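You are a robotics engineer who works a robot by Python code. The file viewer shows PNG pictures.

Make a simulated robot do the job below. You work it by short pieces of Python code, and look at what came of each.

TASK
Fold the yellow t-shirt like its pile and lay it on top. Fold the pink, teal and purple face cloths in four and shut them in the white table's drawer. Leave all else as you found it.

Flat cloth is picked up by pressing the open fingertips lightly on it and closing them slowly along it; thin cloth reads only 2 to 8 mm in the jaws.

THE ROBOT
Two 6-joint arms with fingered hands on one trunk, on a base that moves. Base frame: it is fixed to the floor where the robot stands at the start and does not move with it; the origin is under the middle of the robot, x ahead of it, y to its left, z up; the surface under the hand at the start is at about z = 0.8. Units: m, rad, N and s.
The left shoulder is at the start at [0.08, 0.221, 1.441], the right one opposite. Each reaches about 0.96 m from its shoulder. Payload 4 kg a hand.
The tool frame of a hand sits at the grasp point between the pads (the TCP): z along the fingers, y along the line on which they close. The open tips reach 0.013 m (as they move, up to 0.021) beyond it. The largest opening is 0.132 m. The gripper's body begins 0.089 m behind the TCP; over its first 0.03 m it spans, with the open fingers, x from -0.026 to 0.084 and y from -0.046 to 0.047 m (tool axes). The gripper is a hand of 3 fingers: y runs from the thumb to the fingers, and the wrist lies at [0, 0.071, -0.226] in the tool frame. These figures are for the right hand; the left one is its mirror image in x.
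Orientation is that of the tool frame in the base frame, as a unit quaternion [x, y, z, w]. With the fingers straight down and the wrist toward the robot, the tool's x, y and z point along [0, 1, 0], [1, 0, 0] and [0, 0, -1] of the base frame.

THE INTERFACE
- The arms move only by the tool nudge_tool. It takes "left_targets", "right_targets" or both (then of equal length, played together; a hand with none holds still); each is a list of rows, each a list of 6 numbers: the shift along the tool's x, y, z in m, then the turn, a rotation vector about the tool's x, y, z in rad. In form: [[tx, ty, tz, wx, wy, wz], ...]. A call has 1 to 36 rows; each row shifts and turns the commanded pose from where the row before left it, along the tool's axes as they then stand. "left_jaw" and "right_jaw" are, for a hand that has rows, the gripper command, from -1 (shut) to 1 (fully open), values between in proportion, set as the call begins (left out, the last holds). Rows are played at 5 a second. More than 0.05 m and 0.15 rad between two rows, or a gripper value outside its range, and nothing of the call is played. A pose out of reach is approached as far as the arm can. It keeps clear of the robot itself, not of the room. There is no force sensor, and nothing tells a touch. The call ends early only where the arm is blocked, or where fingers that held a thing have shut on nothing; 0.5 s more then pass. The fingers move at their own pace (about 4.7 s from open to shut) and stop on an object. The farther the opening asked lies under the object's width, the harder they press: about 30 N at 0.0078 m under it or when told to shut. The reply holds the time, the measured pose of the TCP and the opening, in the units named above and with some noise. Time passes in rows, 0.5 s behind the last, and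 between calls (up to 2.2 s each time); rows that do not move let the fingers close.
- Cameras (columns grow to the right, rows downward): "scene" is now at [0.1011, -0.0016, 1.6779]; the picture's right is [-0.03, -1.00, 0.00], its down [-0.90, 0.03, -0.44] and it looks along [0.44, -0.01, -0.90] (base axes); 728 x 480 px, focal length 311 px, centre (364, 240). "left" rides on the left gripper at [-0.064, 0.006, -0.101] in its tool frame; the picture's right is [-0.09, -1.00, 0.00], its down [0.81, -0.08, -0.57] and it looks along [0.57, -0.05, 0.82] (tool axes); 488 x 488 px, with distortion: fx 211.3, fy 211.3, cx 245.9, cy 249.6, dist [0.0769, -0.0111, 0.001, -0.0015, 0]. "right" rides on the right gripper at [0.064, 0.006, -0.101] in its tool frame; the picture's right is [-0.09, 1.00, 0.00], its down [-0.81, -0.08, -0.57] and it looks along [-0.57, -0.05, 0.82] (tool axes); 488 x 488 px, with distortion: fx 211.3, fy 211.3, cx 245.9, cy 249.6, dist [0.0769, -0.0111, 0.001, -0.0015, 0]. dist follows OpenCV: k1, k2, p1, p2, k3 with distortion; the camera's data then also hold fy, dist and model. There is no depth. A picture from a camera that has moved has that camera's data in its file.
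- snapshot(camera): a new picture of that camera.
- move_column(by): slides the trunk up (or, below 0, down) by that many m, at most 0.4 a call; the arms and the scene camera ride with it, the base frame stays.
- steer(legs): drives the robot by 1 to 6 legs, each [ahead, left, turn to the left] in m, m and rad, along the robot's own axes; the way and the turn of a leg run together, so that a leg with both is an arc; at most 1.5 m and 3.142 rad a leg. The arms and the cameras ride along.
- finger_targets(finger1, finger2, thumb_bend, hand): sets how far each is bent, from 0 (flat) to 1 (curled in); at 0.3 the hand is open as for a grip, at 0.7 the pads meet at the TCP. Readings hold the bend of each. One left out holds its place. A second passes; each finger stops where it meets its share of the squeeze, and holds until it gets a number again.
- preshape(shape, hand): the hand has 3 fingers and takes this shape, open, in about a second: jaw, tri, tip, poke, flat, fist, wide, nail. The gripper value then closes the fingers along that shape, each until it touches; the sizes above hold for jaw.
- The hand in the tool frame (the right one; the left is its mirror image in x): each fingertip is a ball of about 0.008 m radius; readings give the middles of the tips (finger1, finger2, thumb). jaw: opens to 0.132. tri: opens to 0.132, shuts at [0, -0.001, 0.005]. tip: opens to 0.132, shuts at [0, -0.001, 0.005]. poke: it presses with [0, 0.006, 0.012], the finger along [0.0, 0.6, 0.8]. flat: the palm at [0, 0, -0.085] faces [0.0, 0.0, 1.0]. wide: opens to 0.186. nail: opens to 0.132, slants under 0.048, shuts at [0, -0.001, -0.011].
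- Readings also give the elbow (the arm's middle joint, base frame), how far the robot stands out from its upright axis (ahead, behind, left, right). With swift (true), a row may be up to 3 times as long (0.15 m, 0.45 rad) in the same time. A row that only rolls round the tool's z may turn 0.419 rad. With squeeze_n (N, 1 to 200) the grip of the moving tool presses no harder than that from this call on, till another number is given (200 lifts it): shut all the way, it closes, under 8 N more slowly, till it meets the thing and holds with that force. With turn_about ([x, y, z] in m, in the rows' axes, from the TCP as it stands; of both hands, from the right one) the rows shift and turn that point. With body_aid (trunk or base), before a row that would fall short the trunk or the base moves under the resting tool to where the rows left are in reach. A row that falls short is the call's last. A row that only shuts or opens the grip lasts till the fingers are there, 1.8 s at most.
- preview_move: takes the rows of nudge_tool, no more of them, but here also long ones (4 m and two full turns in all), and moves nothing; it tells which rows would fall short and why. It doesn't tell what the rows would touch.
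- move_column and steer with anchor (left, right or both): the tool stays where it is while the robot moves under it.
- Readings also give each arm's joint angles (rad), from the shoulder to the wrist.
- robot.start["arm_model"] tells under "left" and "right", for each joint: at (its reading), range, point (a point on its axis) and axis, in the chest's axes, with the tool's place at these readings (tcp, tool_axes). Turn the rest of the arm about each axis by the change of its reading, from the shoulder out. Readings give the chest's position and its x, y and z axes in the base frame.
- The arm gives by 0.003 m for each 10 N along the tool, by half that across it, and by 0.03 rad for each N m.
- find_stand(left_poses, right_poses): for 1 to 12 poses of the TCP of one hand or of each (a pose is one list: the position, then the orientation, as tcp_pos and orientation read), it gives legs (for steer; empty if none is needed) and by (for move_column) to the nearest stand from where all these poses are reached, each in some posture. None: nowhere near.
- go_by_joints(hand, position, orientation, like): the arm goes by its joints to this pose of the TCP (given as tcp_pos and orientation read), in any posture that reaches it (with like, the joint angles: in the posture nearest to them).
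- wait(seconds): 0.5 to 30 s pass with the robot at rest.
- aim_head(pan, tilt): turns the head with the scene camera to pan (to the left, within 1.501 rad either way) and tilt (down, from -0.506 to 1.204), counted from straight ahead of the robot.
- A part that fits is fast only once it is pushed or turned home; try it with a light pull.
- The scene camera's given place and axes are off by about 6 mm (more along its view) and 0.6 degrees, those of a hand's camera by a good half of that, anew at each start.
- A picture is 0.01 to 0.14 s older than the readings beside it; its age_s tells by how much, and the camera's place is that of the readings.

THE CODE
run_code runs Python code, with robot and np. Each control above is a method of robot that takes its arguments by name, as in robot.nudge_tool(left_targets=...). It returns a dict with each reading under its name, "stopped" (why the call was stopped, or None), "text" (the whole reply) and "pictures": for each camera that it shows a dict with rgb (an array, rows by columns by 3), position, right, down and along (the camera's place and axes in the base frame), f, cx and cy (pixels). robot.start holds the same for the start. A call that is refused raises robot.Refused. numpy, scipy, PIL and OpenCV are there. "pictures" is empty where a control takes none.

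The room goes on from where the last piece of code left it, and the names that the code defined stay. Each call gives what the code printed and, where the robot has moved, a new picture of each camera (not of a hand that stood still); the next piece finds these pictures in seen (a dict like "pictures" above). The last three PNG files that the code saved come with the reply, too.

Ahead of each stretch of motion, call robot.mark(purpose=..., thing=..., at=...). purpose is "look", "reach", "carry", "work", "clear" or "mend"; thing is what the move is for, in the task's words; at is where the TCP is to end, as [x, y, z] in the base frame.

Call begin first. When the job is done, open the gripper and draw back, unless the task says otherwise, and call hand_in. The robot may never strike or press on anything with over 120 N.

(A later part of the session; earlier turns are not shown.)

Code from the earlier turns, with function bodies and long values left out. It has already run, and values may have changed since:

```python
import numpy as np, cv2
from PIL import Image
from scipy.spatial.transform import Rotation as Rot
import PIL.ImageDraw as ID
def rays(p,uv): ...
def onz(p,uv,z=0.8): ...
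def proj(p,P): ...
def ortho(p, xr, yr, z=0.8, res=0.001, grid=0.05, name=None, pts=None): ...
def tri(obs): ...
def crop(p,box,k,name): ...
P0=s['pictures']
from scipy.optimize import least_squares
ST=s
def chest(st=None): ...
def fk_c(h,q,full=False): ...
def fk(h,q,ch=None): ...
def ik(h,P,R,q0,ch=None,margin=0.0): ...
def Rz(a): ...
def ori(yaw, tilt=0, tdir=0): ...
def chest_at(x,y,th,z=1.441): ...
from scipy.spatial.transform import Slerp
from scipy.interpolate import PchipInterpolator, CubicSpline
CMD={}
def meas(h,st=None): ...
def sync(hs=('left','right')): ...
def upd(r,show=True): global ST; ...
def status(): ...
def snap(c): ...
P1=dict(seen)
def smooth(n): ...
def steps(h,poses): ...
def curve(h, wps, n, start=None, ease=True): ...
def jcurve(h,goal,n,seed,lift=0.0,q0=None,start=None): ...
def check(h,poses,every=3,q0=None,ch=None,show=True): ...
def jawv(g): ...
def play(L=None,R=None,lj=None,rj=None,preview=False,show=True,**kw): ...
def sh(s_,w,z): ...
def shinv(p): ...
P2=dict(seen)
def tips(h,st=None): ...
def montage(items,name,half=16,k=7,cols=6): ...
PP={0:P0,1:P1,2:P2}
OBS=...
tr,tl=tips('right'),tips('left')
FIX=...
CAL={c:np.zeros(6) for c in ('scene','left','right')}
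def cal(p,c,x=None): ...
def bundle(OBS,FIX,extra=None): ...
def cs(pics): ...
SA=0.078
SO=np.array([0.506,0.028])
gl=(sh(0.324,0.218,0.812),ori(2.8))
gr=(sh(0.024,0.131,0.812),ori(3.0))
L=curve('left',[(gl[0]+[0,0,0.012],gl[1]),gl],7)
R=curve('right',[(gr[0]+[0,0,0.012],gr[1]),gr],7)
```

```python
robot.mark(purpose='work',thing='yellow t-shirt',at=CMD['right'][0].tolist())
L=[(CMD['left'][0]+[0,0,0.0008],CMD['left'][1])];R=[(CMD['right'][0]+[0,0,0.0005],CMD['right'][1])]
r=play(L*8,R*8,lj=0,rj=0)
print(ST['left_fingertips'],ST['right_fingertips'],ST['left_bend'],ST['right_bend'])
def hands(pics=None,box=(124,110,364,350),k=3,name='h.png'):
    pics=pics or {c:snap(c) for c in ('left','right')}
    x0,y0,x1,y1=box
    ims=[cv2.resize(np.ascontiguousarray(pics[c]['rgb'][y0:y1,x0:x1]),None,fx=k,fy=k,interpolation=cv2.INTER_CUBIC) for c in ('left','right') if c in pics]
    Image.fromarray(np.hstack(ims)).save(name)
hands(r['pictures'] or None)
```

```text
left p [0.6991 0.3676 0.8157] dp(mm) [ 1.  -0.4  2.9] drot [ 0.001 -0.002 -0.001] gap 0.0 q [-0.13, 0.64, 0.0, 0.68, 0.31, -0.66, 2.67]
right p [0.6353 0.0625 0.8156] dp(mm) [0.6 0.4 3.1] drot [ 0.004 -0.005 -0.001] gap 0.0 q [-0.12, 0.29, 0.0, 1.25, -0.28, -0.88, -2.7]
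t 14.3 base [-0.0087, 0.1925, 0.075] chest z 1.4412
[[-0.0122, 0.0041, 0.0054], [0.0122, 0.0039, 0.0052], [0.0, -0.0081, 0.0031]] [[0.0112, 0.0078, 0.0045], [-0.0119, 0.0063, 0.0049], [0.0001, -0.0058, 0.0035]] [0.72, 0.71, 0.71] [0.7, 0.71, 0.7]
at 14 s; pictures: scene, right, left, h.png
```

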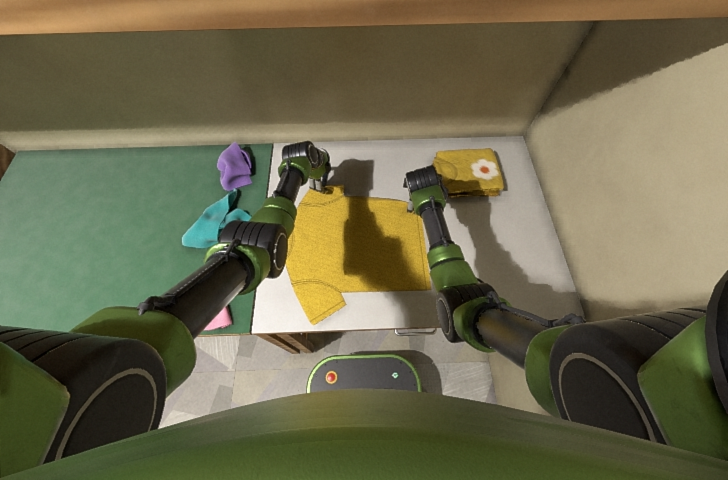

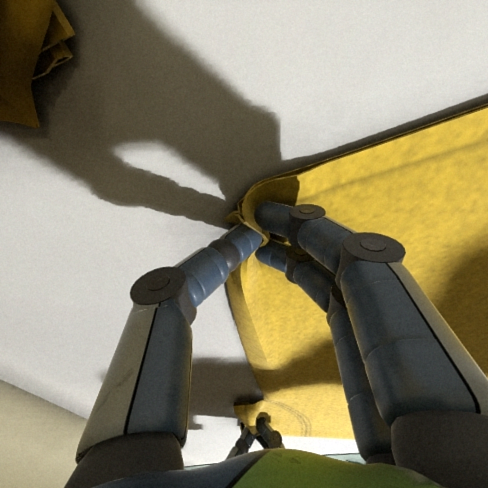

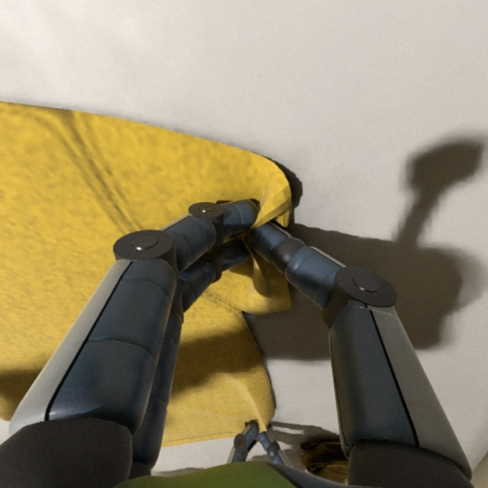

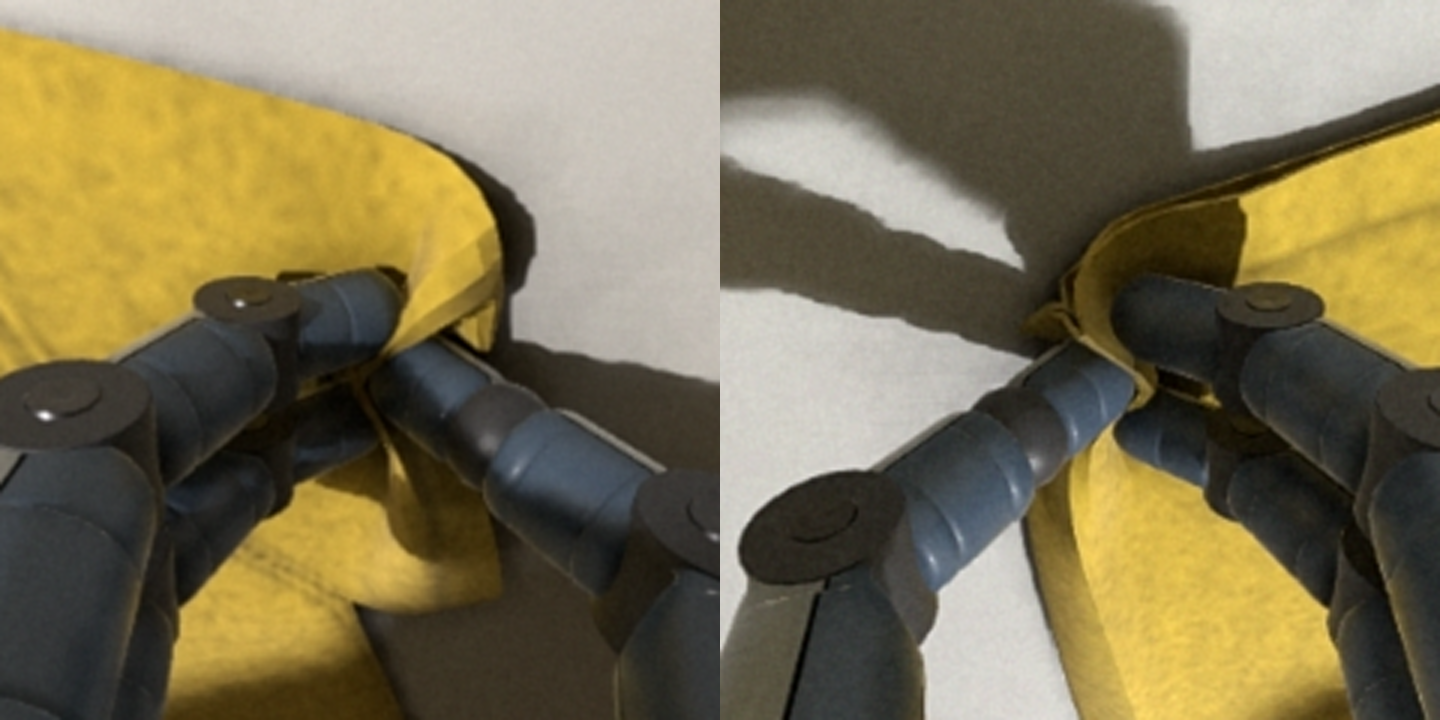

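```python
P3=cs(seen)
def orthoS(p,name,sr=(-0.05,0.5),wr=(-0.3,0.3),z=0.802,res=0.0006,grid=0.05,pts=None):
    # top view in the shirt frame: up = +w, left = +s
    A=Rz(-SA);o=np.r_[SO,0]
    q={**p,'position':A@(np.array(p['position'])-o),'right':A@p['right'],'down':A@p['down'],'along':A@p['along']}
    ortho(q,wr,sr,z=z,res=res,grid=grid,name=name,pts=None if pts is None else [A@(np.array(t)-o) for t in pts])
orthoS(P3['scene'],'o1.png',pts=[CMD['left'][0],CMD['right'][0]])
```

```text
at 14 s; pictures: o1.png
```

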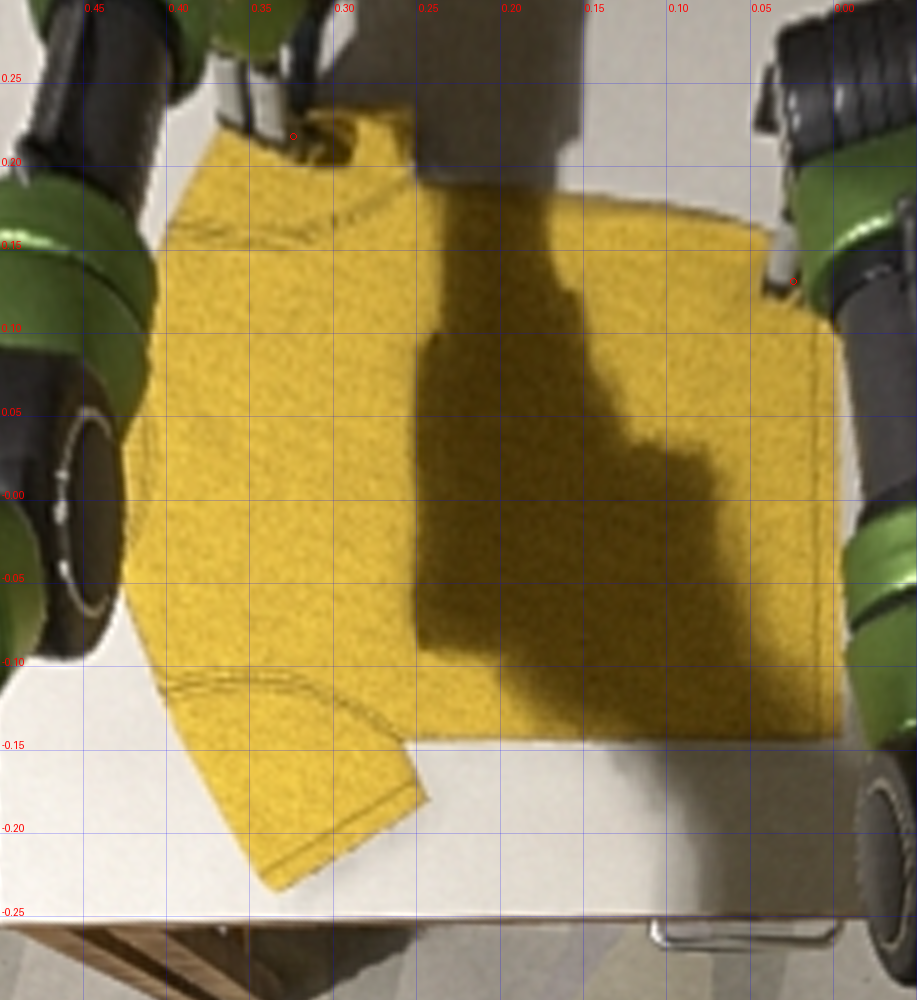

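```python
SO=SO+0.022*np.array([np.cos(SA),np.sin(SA)])
print(shinv(CMD['left'][0]),shinv(CMD['right'][0]))
wl=[(sh(0.324,0.172,0.868),ori(2.83,0.15,SA)),(sh(0.324,0.095,0.90),ori(2.9,0.35,SA)),(sh(0.324,0.02,0.878),ori(2.95,0.5,SA)),(sh(0.324,-0.022,0.834),ori(3.0,0.55,SA))]
wr=[(sh(0.024,0.103,0.832),ori(3.0,0.1,SA)),(sh(0.024,0.088,0.845),ori(3.0,0.3,SA)),(sh(0.024,0.068,0.843),ori(3.03,0.5,SA)),(sh(0.024,0.054,0.833),ori(3.05,0.6,SA))]
def tcurve(h,wps,n,T=None,start=None):
    pts=[start or CMD[h]]+[(np.array(p,float),R) for p,R in wps]
    T=np.linspace(0,1,len(pts)) if T is None else np.r_[0,T]
    t=np.clip(smooth(n),0,1)
    P=PchipInterpolator(T,np.array([p for p,_ in pts]))(t)
    Q=Slerp(T,Rot.from_matrix(np.array([R for _,R in pts])))(t).as_matrix()
    return list(zip(P,Q))
L=tcurve('left',wl,20);R=tcurve('right',wr,20)
check('left',L);check('right',R);play(L,R,preview=True);
```

```text
[0.324 0.196] [0.024 0.109]
   left 0 [0.698 0.368 0.815] e0 [-0.13  0.66  0.    0.64  0.32 -0.64  2.65] wrist [0.63 0.39 1.04]
   left 3 [0.688 0.367 0.849] e0 [-0.13  0.5   0.    1.    0.24 -0.75  2.74] wrist [0.6  0.39 1.07]
   left 6 [0.657 0.365 0.881] e0 [-0.15  0.31  0.    1.35  0.17 -0.77  2.83] wrist [0.54 0.38 1.09]
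   left 9 [0.597 0.36  0.9  ] e0 [-0.19  0.07  0.    1.67  0.06 -0.7   2.95] wrist [0.46 0.37 1.09]
   left 12 [0.541 0.356 0.887] e7 [-0.22 -0.13  0.    1.8   0.01 -0.52  3.  ] wrist [0.38 0.37 1.06]
   left 15 [0.502 0.353 0.863] e19 [-0.22 -0.26  0.    1.81  0.03 -0.34  3.  ] wrist [0.33 0.38 1.02]
   left 18 [0.482 0.351 0.836] e25 [-0.22 -0.31  0.    1.75  0.05 -0.21  3.  ] wrist [0.31 0.38 0.99]
   left 19 [0.481 0.351 0.834] e26 [-0.22 -0.31  0.    1.74  0.05 -0.2   3.  ] wrist [0.31 0.38 0.99]
left worst 25.7 mm, max dq 0.14, joint margin 0.00
   right 0 [0.635 0.062 0.813] e0 [-0.12  0.3   0.    1.22 -0.28 -0.87 -2.69] wrist [0.56 0.07 1.04]
   right 3 [0.632 0.062 0.825] e0 [-0.12  0.25  0.    1.31 -0.3  -0.85 -2.68] wrist [0.55 0.07 1.05]
   right 6 [0.625 0.061 0.837] e0 [-0.13  0.17  0.    1.43 -0.33 -0.8  -2.65] wrist [0.52 0.07 1.05]
   right 9 [0.614 0.06  0.845] e0 [-0.14  0.06  0.    1.53 -0.42 -0.67 -2.55] wrist [0.48 0.07 1.04]
   right 12 [0.599 0.059 0.844] e0 [-0.15 -0.04  0.    1.59 -0.58 -0.5  -2.4 ] wrist [0.44 0.06 1.02]
   right 15 [0.587 0.058 0.84 ] e0 [-0.16 -0.11  0.    1.59 -0.81 -0.38 -2.17] wrist [0.41 0.06 1.  ]
   right 18 [0.58  0.058 0.834] e0 [-0.17 -0.14  0.    1.58 -1.06 -0.31 -1.92] wrist [0.4  0.06 0.98]
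   right 19 [0.58  0.058 0.833] e0 [-0.17 -0.14  0.    1.57 -1.08 -0.31 -1.9 ] wrist [0.39 0.06 0.98]
right worst 0.0 mm, max dq 0.09, joint margin 0.31
left hand would fall short: row 13, 15, 17 (row 13: joint 6 at its end (1 is at the shoulder); short by 0.01 m and 0.035 rad; another posture of the arm reaches the last pose; with body_aid the robot looks for a place from which the rows are in reach)
left fingertips at the last pose, as now bent (base frame): [[0.481, 0.364, 0.828], [0.478, 0.34, 0.826], [0.489, 0.35, 0.835]]
right fingertips at the last pose, as now bent (base frame): [[0.576, 0.047, 0.823], [0.578, 0.07, 0.826], [0.587, 0.057, 0.832]]
at 14 s; pictures: scene
```

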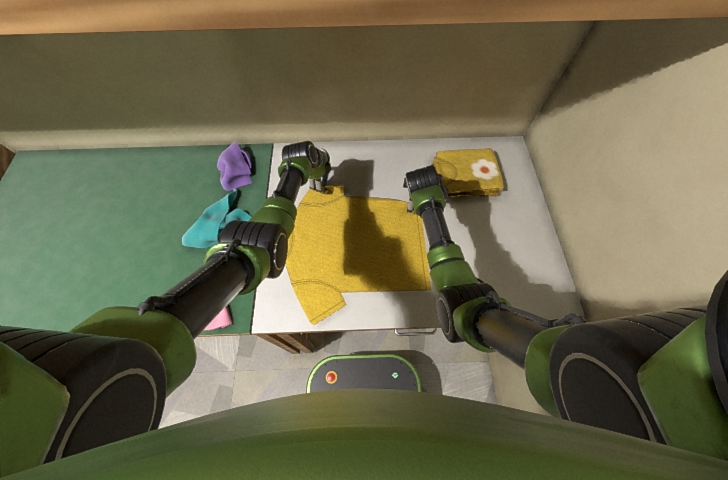

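```python
wl=[(sh(0.324,0.172,0.868),ori(2.8,0.15,0)),(sh(0.324,0.095,0.90),ori(2.78,0.33,0)),(sh(0.324,0.02,0.878),ori(2.75,0.45,-0.05)),(sh(0.324,-0.022,0.834),ori(2.72,0.5,-0.1))]
L=tcurve('left',wl,20);R=tcurve('right',wr,20)
check('left',L)
def ok(L=None,R=None):
    r=play(L,R,preview=True);return r['text'].startswith('every row is in reach')
if ok(L,R):
    robot.mark(purpose='work',thing='yellow t-shirt',at=wr[-1][0].tolist())
    r=play(L,R);hands(r['pictures'] or None)
    orthoS(cal(snap('scene'),'scene'),'o1.png',pts=[CMD['left'][0],CMD['right'][0]])
```

```text
left 0 [0.698 0.368 0.815] e0 [-0.13  0.66  0.    0.64  0.32 -0.64  2.65] wrist [0.63 0.39 1.04]
   left 3 [0.688 0.367 0.849] e0 [-0.13  0.5   0.    1.    0.27 -0.75  2.71] wrist [0.6  0.39 1.07]
   left 6 [0.657 0.365 0.881] e0 [-0.14  0.31  0.    1.34  0.25 -0.79  2.73] wrist [0.55 0.39 1.09]
   left 9 [0.597 0.36  0.9  ] e0 [-0.16  0.08  0.    1.66  0.24 -0.75  2.73] wrist [0.46 0.39 1.09]
   left 12 [0.541 0.356 0.887] e0 [-0.18 -0.11  0.    1.8   0.29 -0.62  2.66] wrist [0.39 0.39 1.07]
   left 15 [0.502 0.353 0.863] e0 [-0.18 -0.23  0.    1.81  0.41 -0.47  2.53] wrist [0.34 0.39 1.03]
   left 18 [0.482 0.351 0.836] e0 [-0.18 -0.29  0.    1.76  0.59 -0.37  2.34] wrist [0.32 0.39 1.  ]
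   left 19 [0.481 0.351 0.834] e0 [-0.18 -0.29  0.    1.76  0.6  -0.36  2.32] wrist [0.32 0.39 1.  ]
left worst 0.0 mm, max dq 0.14, joint margin 0.27
every row is in reach
left fingertips at the last pose, as now bent (base frame): [[0.484, 0.363, 0.829], [0.475, 0.341, 0.825], [0.488, 0.347, 0.834]]
right fingertips at the last pose, as now bent (base frame): [[0.576, 0.047, 0.823], [0.578, 0.07, 0.826], [0.587, 0.057, 0.832]]
left p [0.4802 0.3512 0.8332] dp(mm) [-0.6  0.2 -0.8] drot [0.004 0.002 0.004] gap 0.0 q [-0.19, -0.3, 0.0, 1.77, 0.57, -0.35, 2.35]
right p [0.5794 0.0583 0.8324] dp(mm) [-0.5  0.5 -0.6] drot [ 0.002 -0.002  0.005] gap 0.0 q [-0.17, -0.16, 0.0, 1.59, -1.08, -0.3, -1.9]
t 18.8 base [-0.0087, 0.1925, 0.075] chest z 1.4411
at 19 s; pictures: scene, right, left, h.png, o1.png
```

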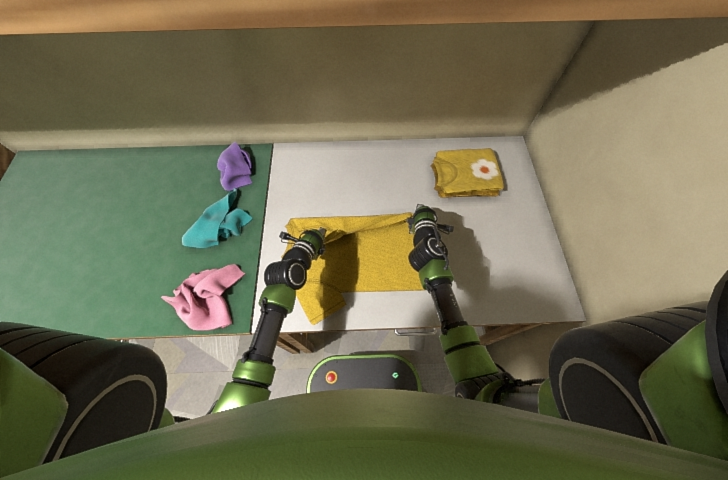

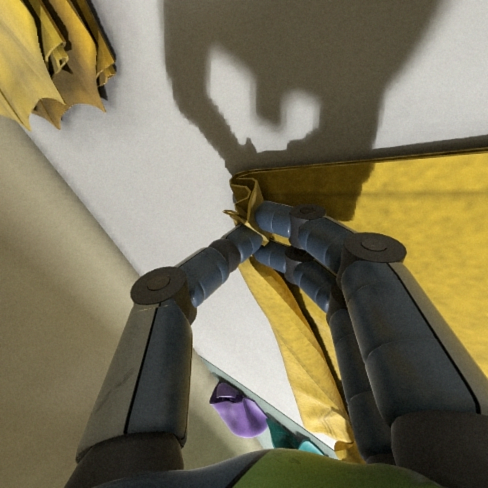

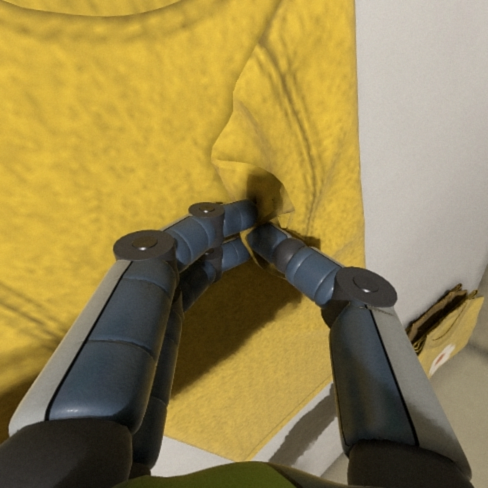

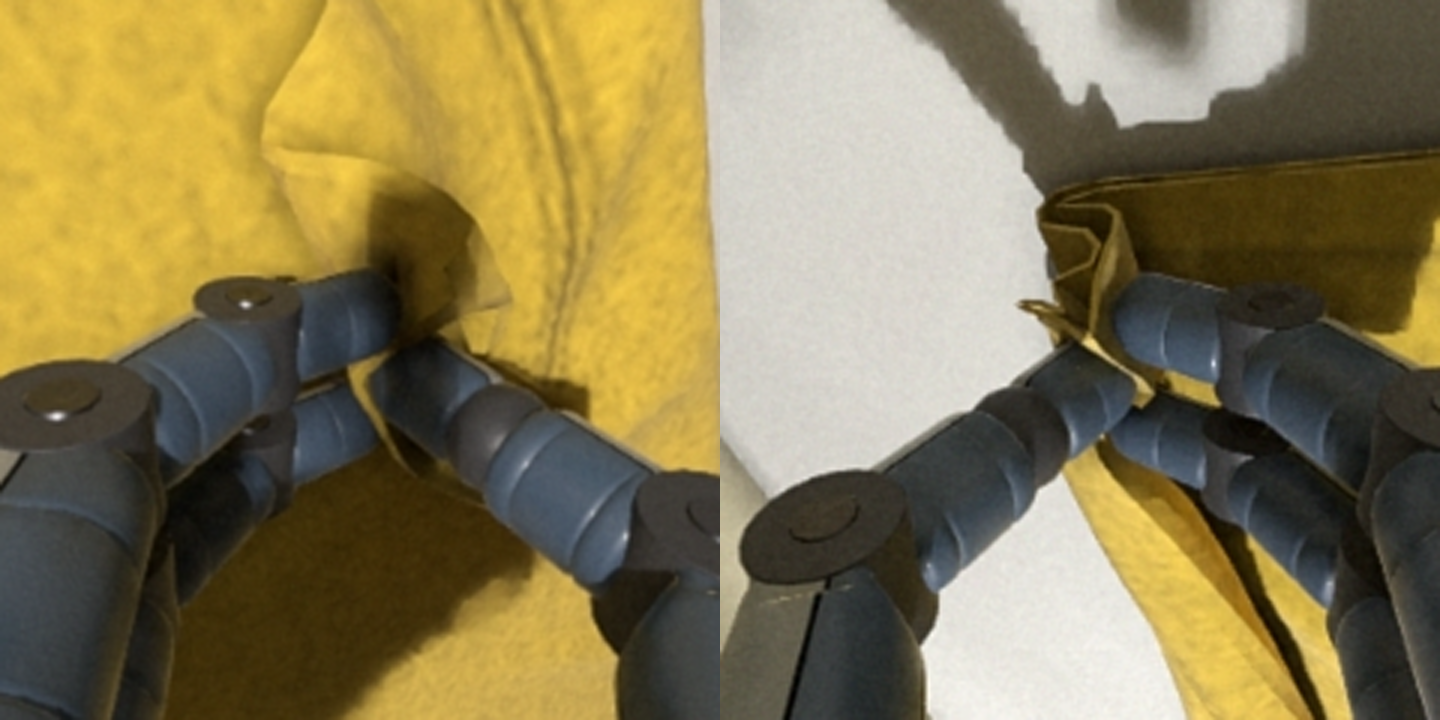

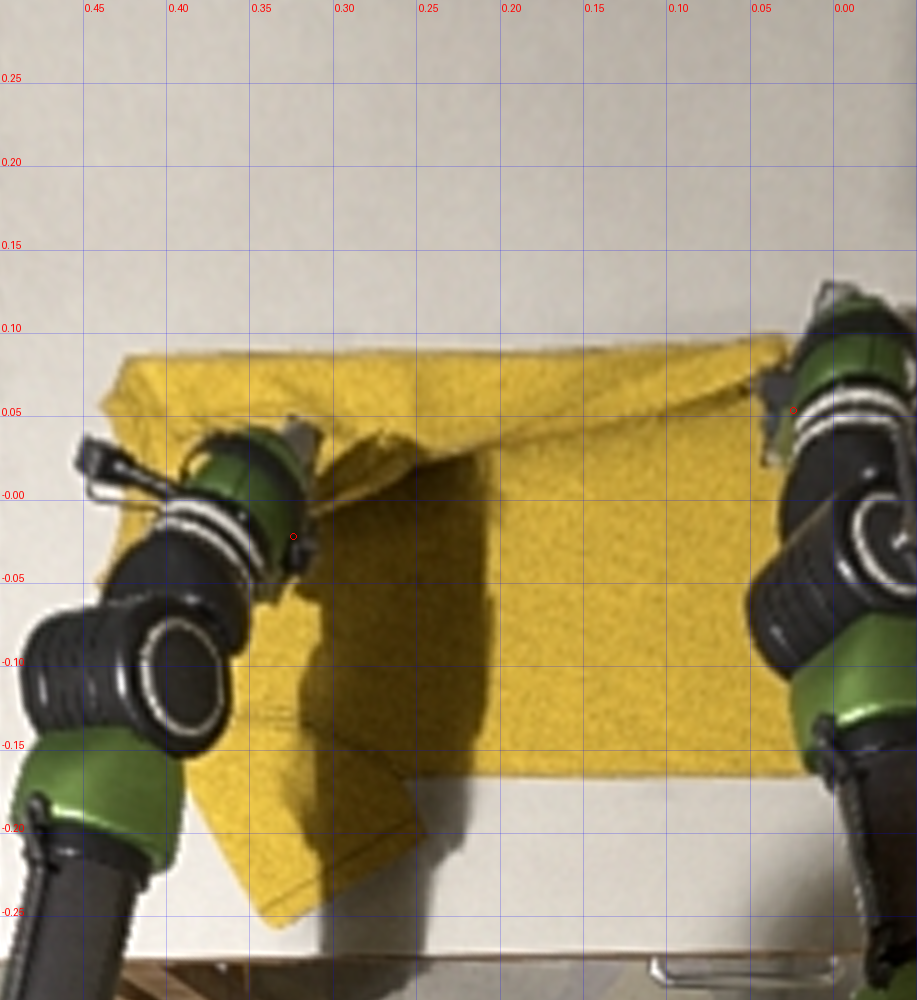

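```python
wl=[(sh(0.324,-0.030,0.838),ori(2.72,0.5,-0.1)),(sh(0.324,-0.055,0.842),ori(2.72,0.45,-0.1)),(sh(0.324,-0.10,0.865),ori(2.72,0.3,-0.1))]
wr=[(sh(0.024,0.042,0.835),ori(3.05,0.6,SA)),(sh(0.024,0.018,0.840),ori(3.05,0.55,SA)),(sh(0.024,-0.03,0.865),ori(3.0,0.35,SA))]
L=tcurve('left',wl,14,T=[0.35,0.65,1]);R=tcurve('right',wr,14,T=[0.35,0.65,1])
check('left',L,show=False);check('right',R,show=False)
robot.mark(purpose='clear',thing='yellow t-shirt',at=wr[-1][0].tolist())
r=play(L,R,lj=0.036,rj=0.036)
P4=cs(r['pictures'])
orthoS(P4['scene'],'o1.png',pts=[CMD['left'][0],CMD['right'][0]])
```

```text
left worst 0.0 mm, max dq 0.07, joint margin 0.27
right worst 0.0 mm, max dq 0.12, joint margin 0.55
left p [0.4024 0.3444 0.8644] dp(mm) [-0.6 -0.5 -0.6] drot [ 0.002 -0.003  0.004] gap 0.0367 q [-0.26, -0.43, 0.0, 2.04, 0.23, -0.64, 2.75]
right p [0.4956 0.0508 0.8646] dp(mm) [-0.6 -0.5 -0.4] drot [-0.001 -0.004  0.002] gap 0.0353 q [-0.21, -0.29, 0.0, 1.92, -0.52, -0.68, -2.45]
t 23.2 base [-0.0087, 0.1925, 0.075] chest z 1.4411
Traceback (most recent call last):
  File "code20", line 9, in <module>
    orthoS(P4['scene'],'o1.png',pts=[CMD['left'][0],CMD['right'][0]])
           ~~^^^^^^^^^
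KeyError: 'scene'
at 23 s; pictures: scene, right, left
```

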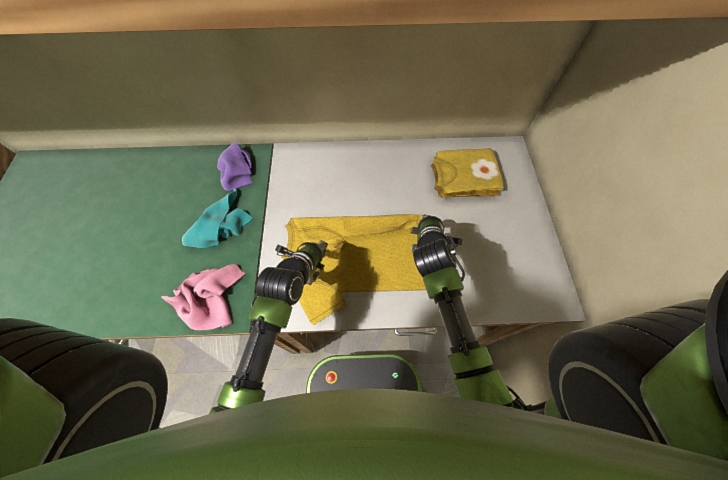

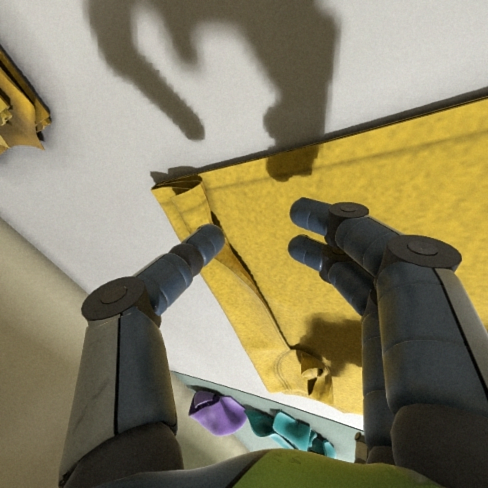

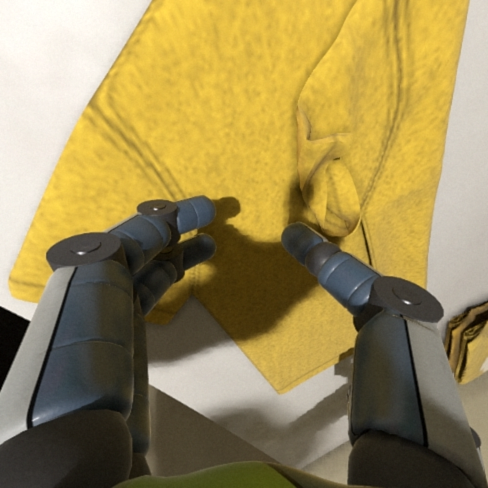

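```python
P4=cs(seen)
def look(): return {c:cal(snap(c),c) for c in ('scene','left','right')}
orthoS(P4['scene'],'o1.png',pts=[CMD['left'][0],CMD['right'][0]])
crop(P4['right'],(130,140,370,420),4,'c1.png')
crop(P4['left'],(240,0,488,300),4,'c2.png')
```

```text
at 23 s; pictures: o1.png, c1.png, c2.png
```

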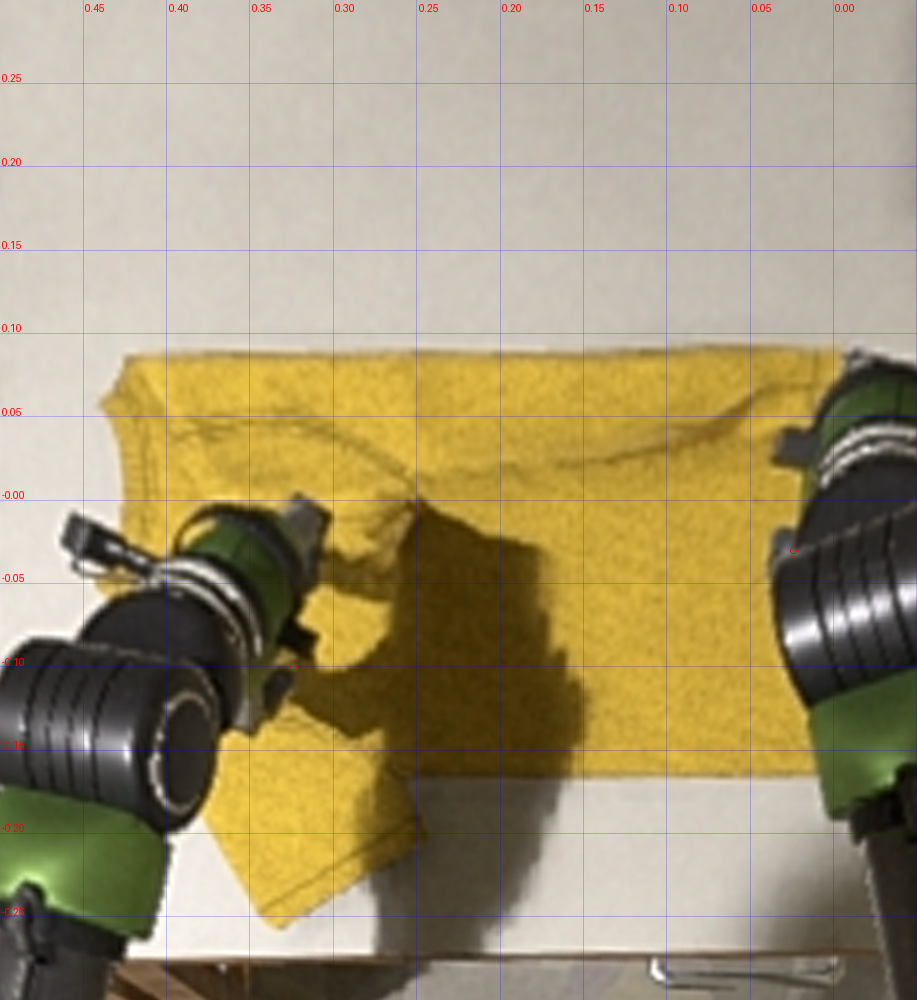

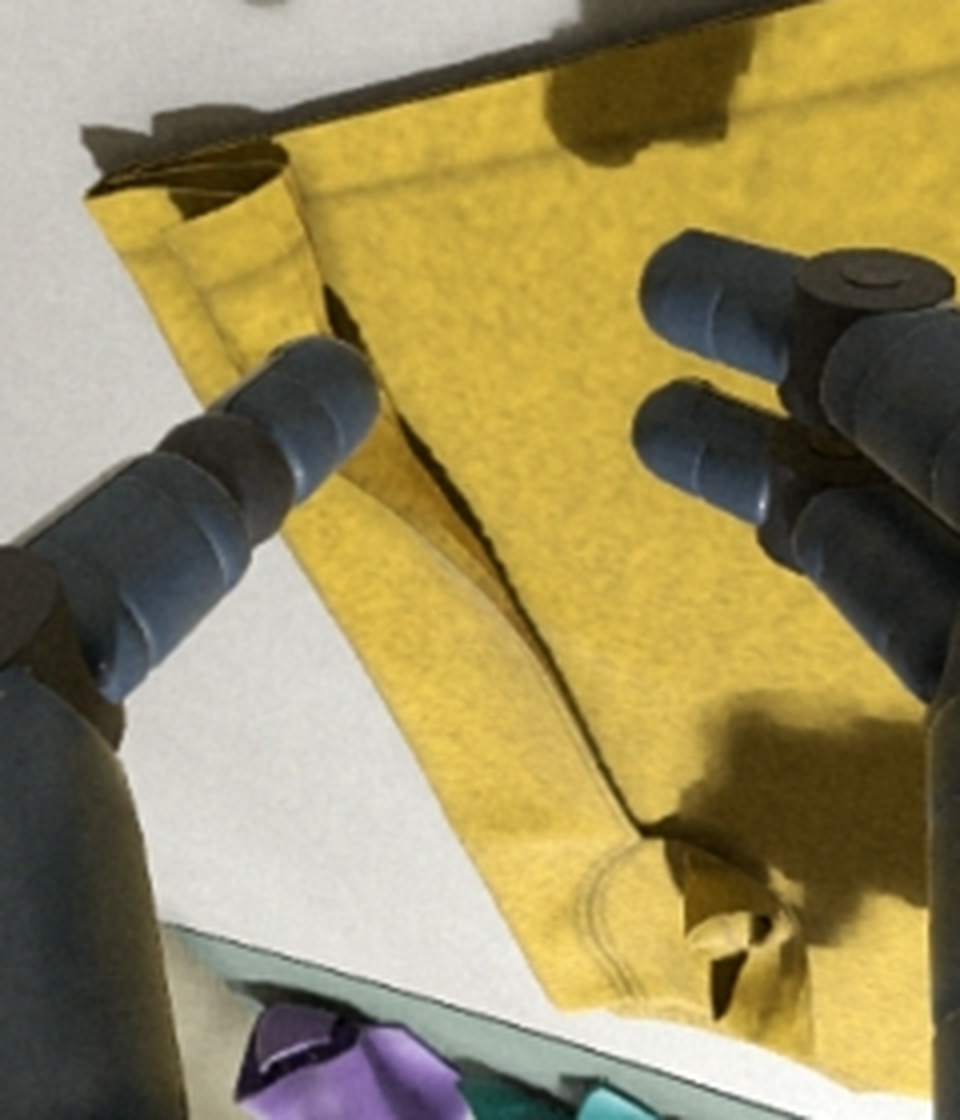

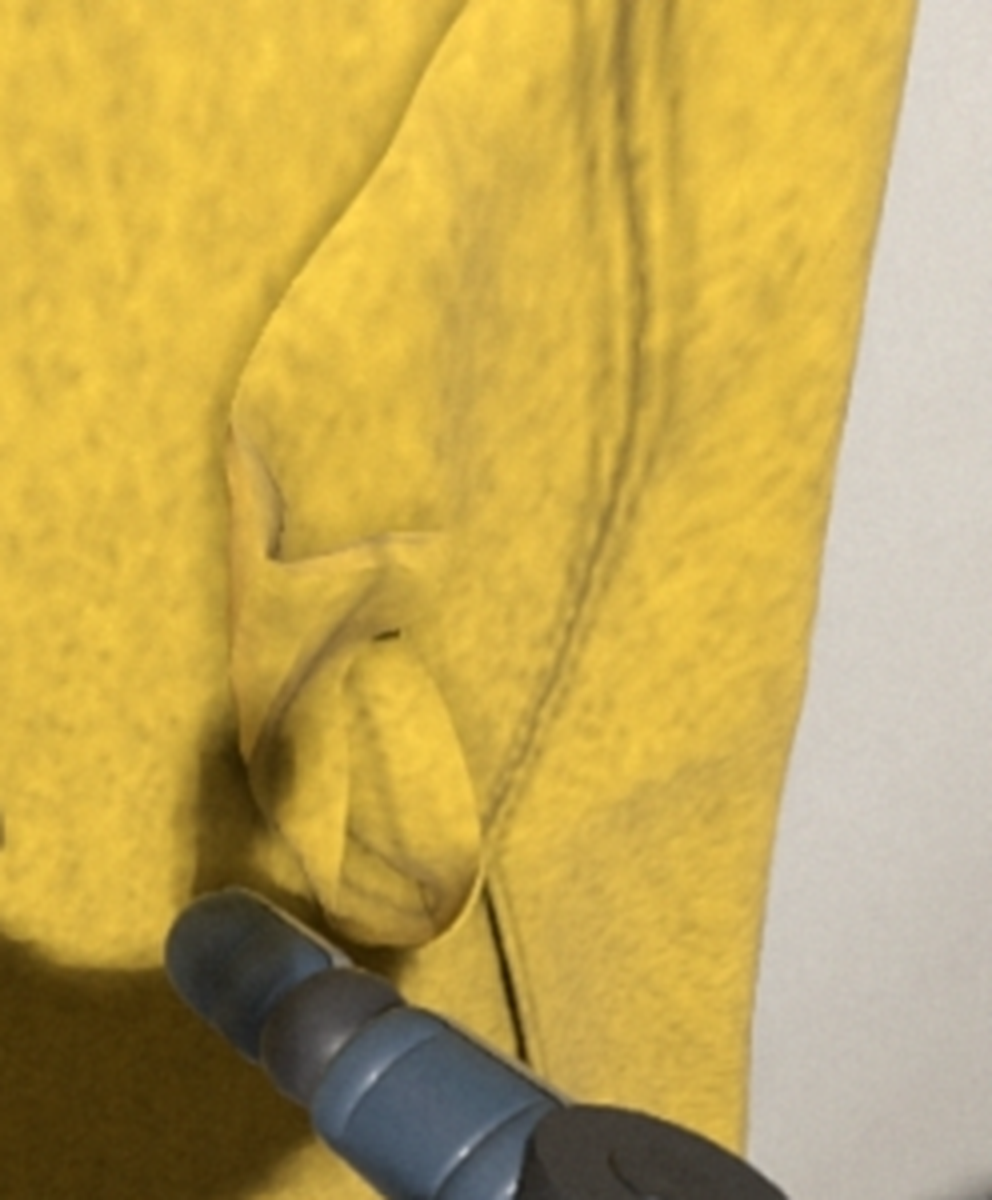

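```python
def onplane(p,uv,P,n):
    d=rays(p,uv);o=np.array(p['position']);n=np.array(n,float)
    return o+d*(((np.array(P)-o)@n)/(d@n))[:,None]
sdir=np.array([-np.sin(SA),np.cos(SA),0])
for uv in ((172.5,197),(151.5,189),(201.5,179),(190,192),(300,143)):
    q=onplane(P4['right'],[uv],sh(-0.002,0,0),sdir)[0];print(uv,shinv(q),round(q[2],4))
for a,b in (((361,215),(290,349)),((347,235),(303,374)),((309,140),(308,395))):
    X,e=tri([(P4['left'],a),(P4['right'],b)]);print(shinv(X),X[2],e)
orthoS(P4['left'],'o1.png',sr=(0.2,0.46),wr=(-0.12,0.12),z=0.808,res=0.0003,grid=0.02)
orthoS(P4['right'],'o2.png',sr=(-0.04,0.3),wr=(-0.06,0.12),z=0.808,res=0.0003,grid=0.02)
```

```text
(172.5, 197) [-0.002  0.032] 0.8436
(151.5, 189) [-0.002  0.081] 0.8133
(201.5, 179) [-0.002  0.024] 0.8154
(190, 192) [-0.002  0.019] 0.84
(300, 143) [-0.002 -0.045] 0.7826
[0.251 0.008] 0.8091428132663488 [array([-1.5,  0.3]), array([-0.8,  0.4])]
[ 0.256 -0.017] 0.8315426961611592 [array([ 5.6, -1. ]), array([ 3.1, -1.2])]
[ 0.339 -0.017] 0.8208328265003839 [array([20.1, -7.9]), array([ 8.4, -2.3])]
at 23 s; pictures: o1.png, o2.png
```

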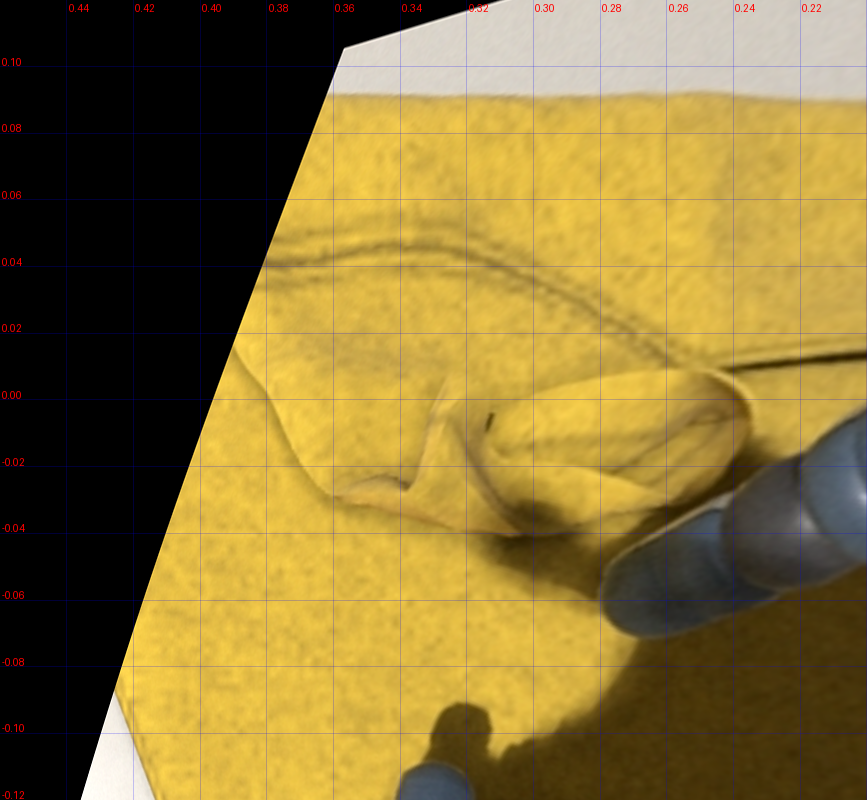

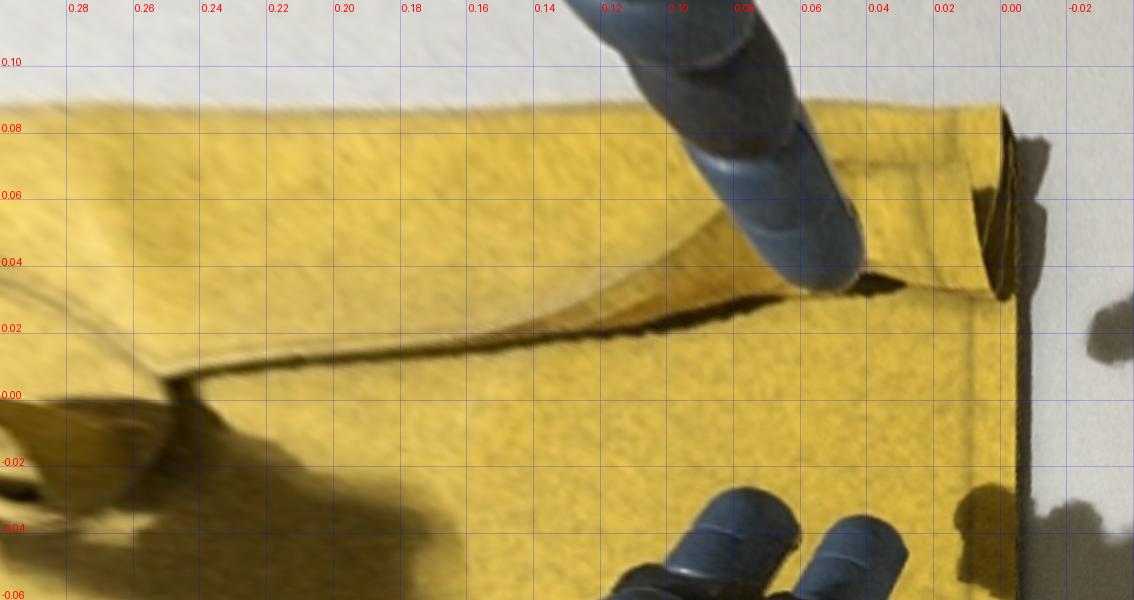

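```python
def by_fingers(h,bottom,R,which=(0,1),T=None):
    # TCP place that puts the middle of the chosen tips over bottom[:2], their lowest point at bottom[2]
    t=np.array(T if T is not None else ST[h+'_fingertips'])[list(which)]@R.T
    return np.array([bottom[0]-t[:,0].mean(),bottom[1]-t[:,1].mean(),bottom[2]+0.008-t[:,2].min()]),R
Rl=ori(2.72,0.3,-0.35);Rr=ori(3.05,0.3,-0.05)
wl=[by_fingers('left',sh(0.312,0.015,0.848),Rl),by_fingers('left',sh(0.308,0.032,0.822),Rl),by_fingers('left',sh(0.305,0.018,0.8105),Rl),by_fingers('left',sh(0.295,-0.075,0.809),Rl),by_fingers('left',sh(0.295,-0.13,0.84),Rl)]
wr=[by_fingers('right',sh(0.03,0.07,0.846),Rr),by_fingers('right',sh(0.03,0.092,0.824),Rr),by_fingers('right',sh(0.03,0.078,0.8115),Rr),by_fingers('right',sh(0.03,-0.01,0.8095),Rr),by_fingers('right',sh(0.03,-0.07,0.84),Rr)]
T=[0.25,0.35,0.44,0.85,1]
L=tcurve('left',wl,26,T=T);R=tcurve('right',wr,26,T=T)
check('left',L,show=False);check('right',R,show=False)
if ok(L,R):
    robot.mark(purpose='work',thing='yellow t-shirt',at=wr[-1][0].tolist())
    r=play(L,R)
    P5=look();orthoS(P5['scene'],'o1.png',pts=[CMD['left'][0],CMD['right'][0]])
```

```text
left worst 0.0 mm, max dq 0.08, joint margin 0.11
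right worst 0.0 mm, max dq 0.07, joint margin 0.37
every row is in reach
left fingertips at the last pose, as now bent (base frame): [[0.38, 0.324, 0.848], [0.37, 0.302, 0.847], [0.421, 0.292, 0.864]]
right fingertips at the last pose, as now bent (base frame): [[0.455, 0.042, 0.847], [0.457, 0.066, 0.848], [0.506, 0.049, 0.865]]
left p [0.3966 0.303  0.8598] dp(mm) [ 0.2 -1.  -1.2] drot [ 0.003 -0.004  0.004] gap 0.0367 q [-0.37, -0.42, 0.0, 2.01, 0.15, -0.61, 2.93]
right p [0.4788 0.0517 0.861 ] dp(mm) [-0.4 -0.2 -0.2] drot [ 0.004 -0.001 -0.001] gap 0.0353 q [-0.24, -0.3, 0.0, 1.94, -0.51, -0.74, -2.51]
t 28.9 base [-0.0087, 0.1925, 0.075] chest z 1.4411
at 29 s; pictures: scene, right, left, o1.png
```

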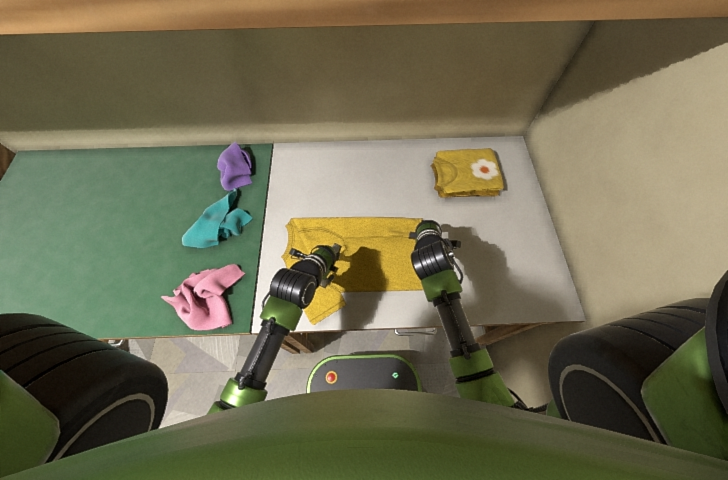

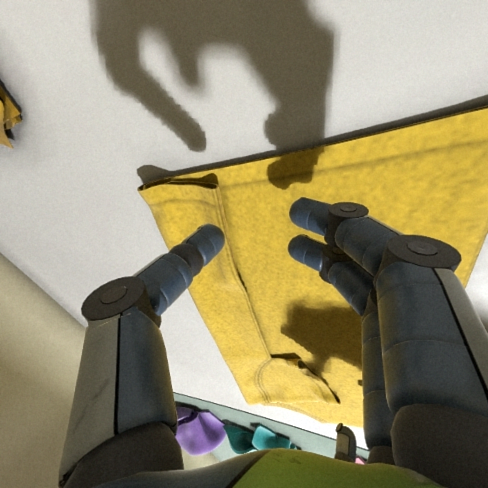

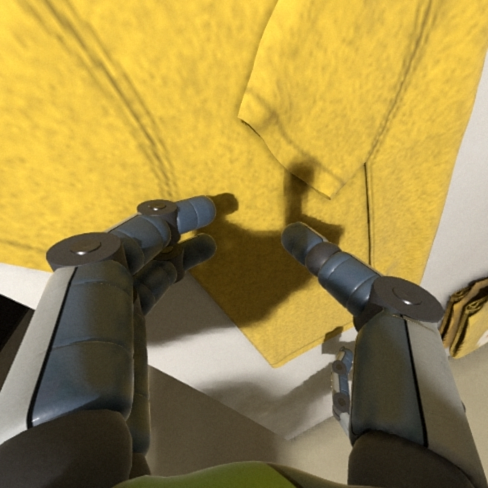

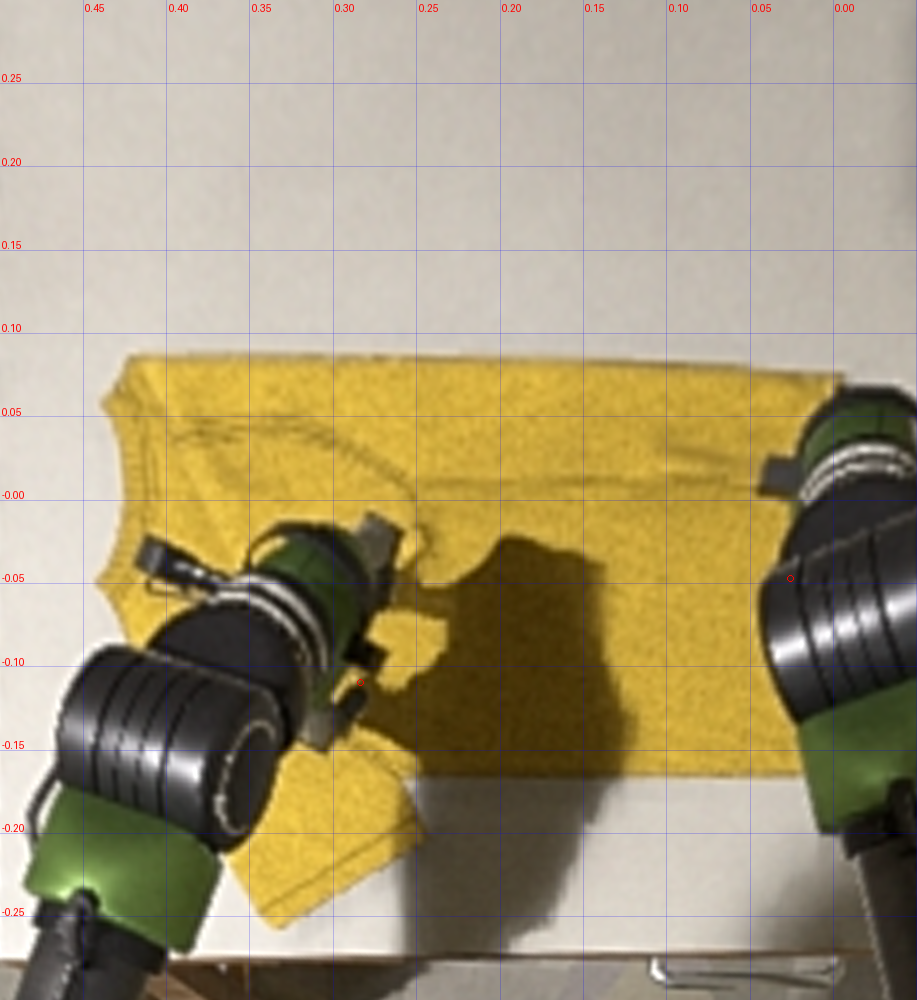

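```python
orthoS(P5['left'],'o1.png',sr=(0.2,0.46),wr=(-0.28,0.12),z=0.805,res=0.0004,grid=0.02)
orthoS(P5['right'],'o2.png',sr=(-0.04,0.3),wr=(-0.2,0.12),z=0.806,res=0.0004,grid=0.02)
crop(P5['right'],(120,150,290,320),6,'c1.png')
```

```text
at 29 s; pictures: o1.png, o2.png, c1.png
```

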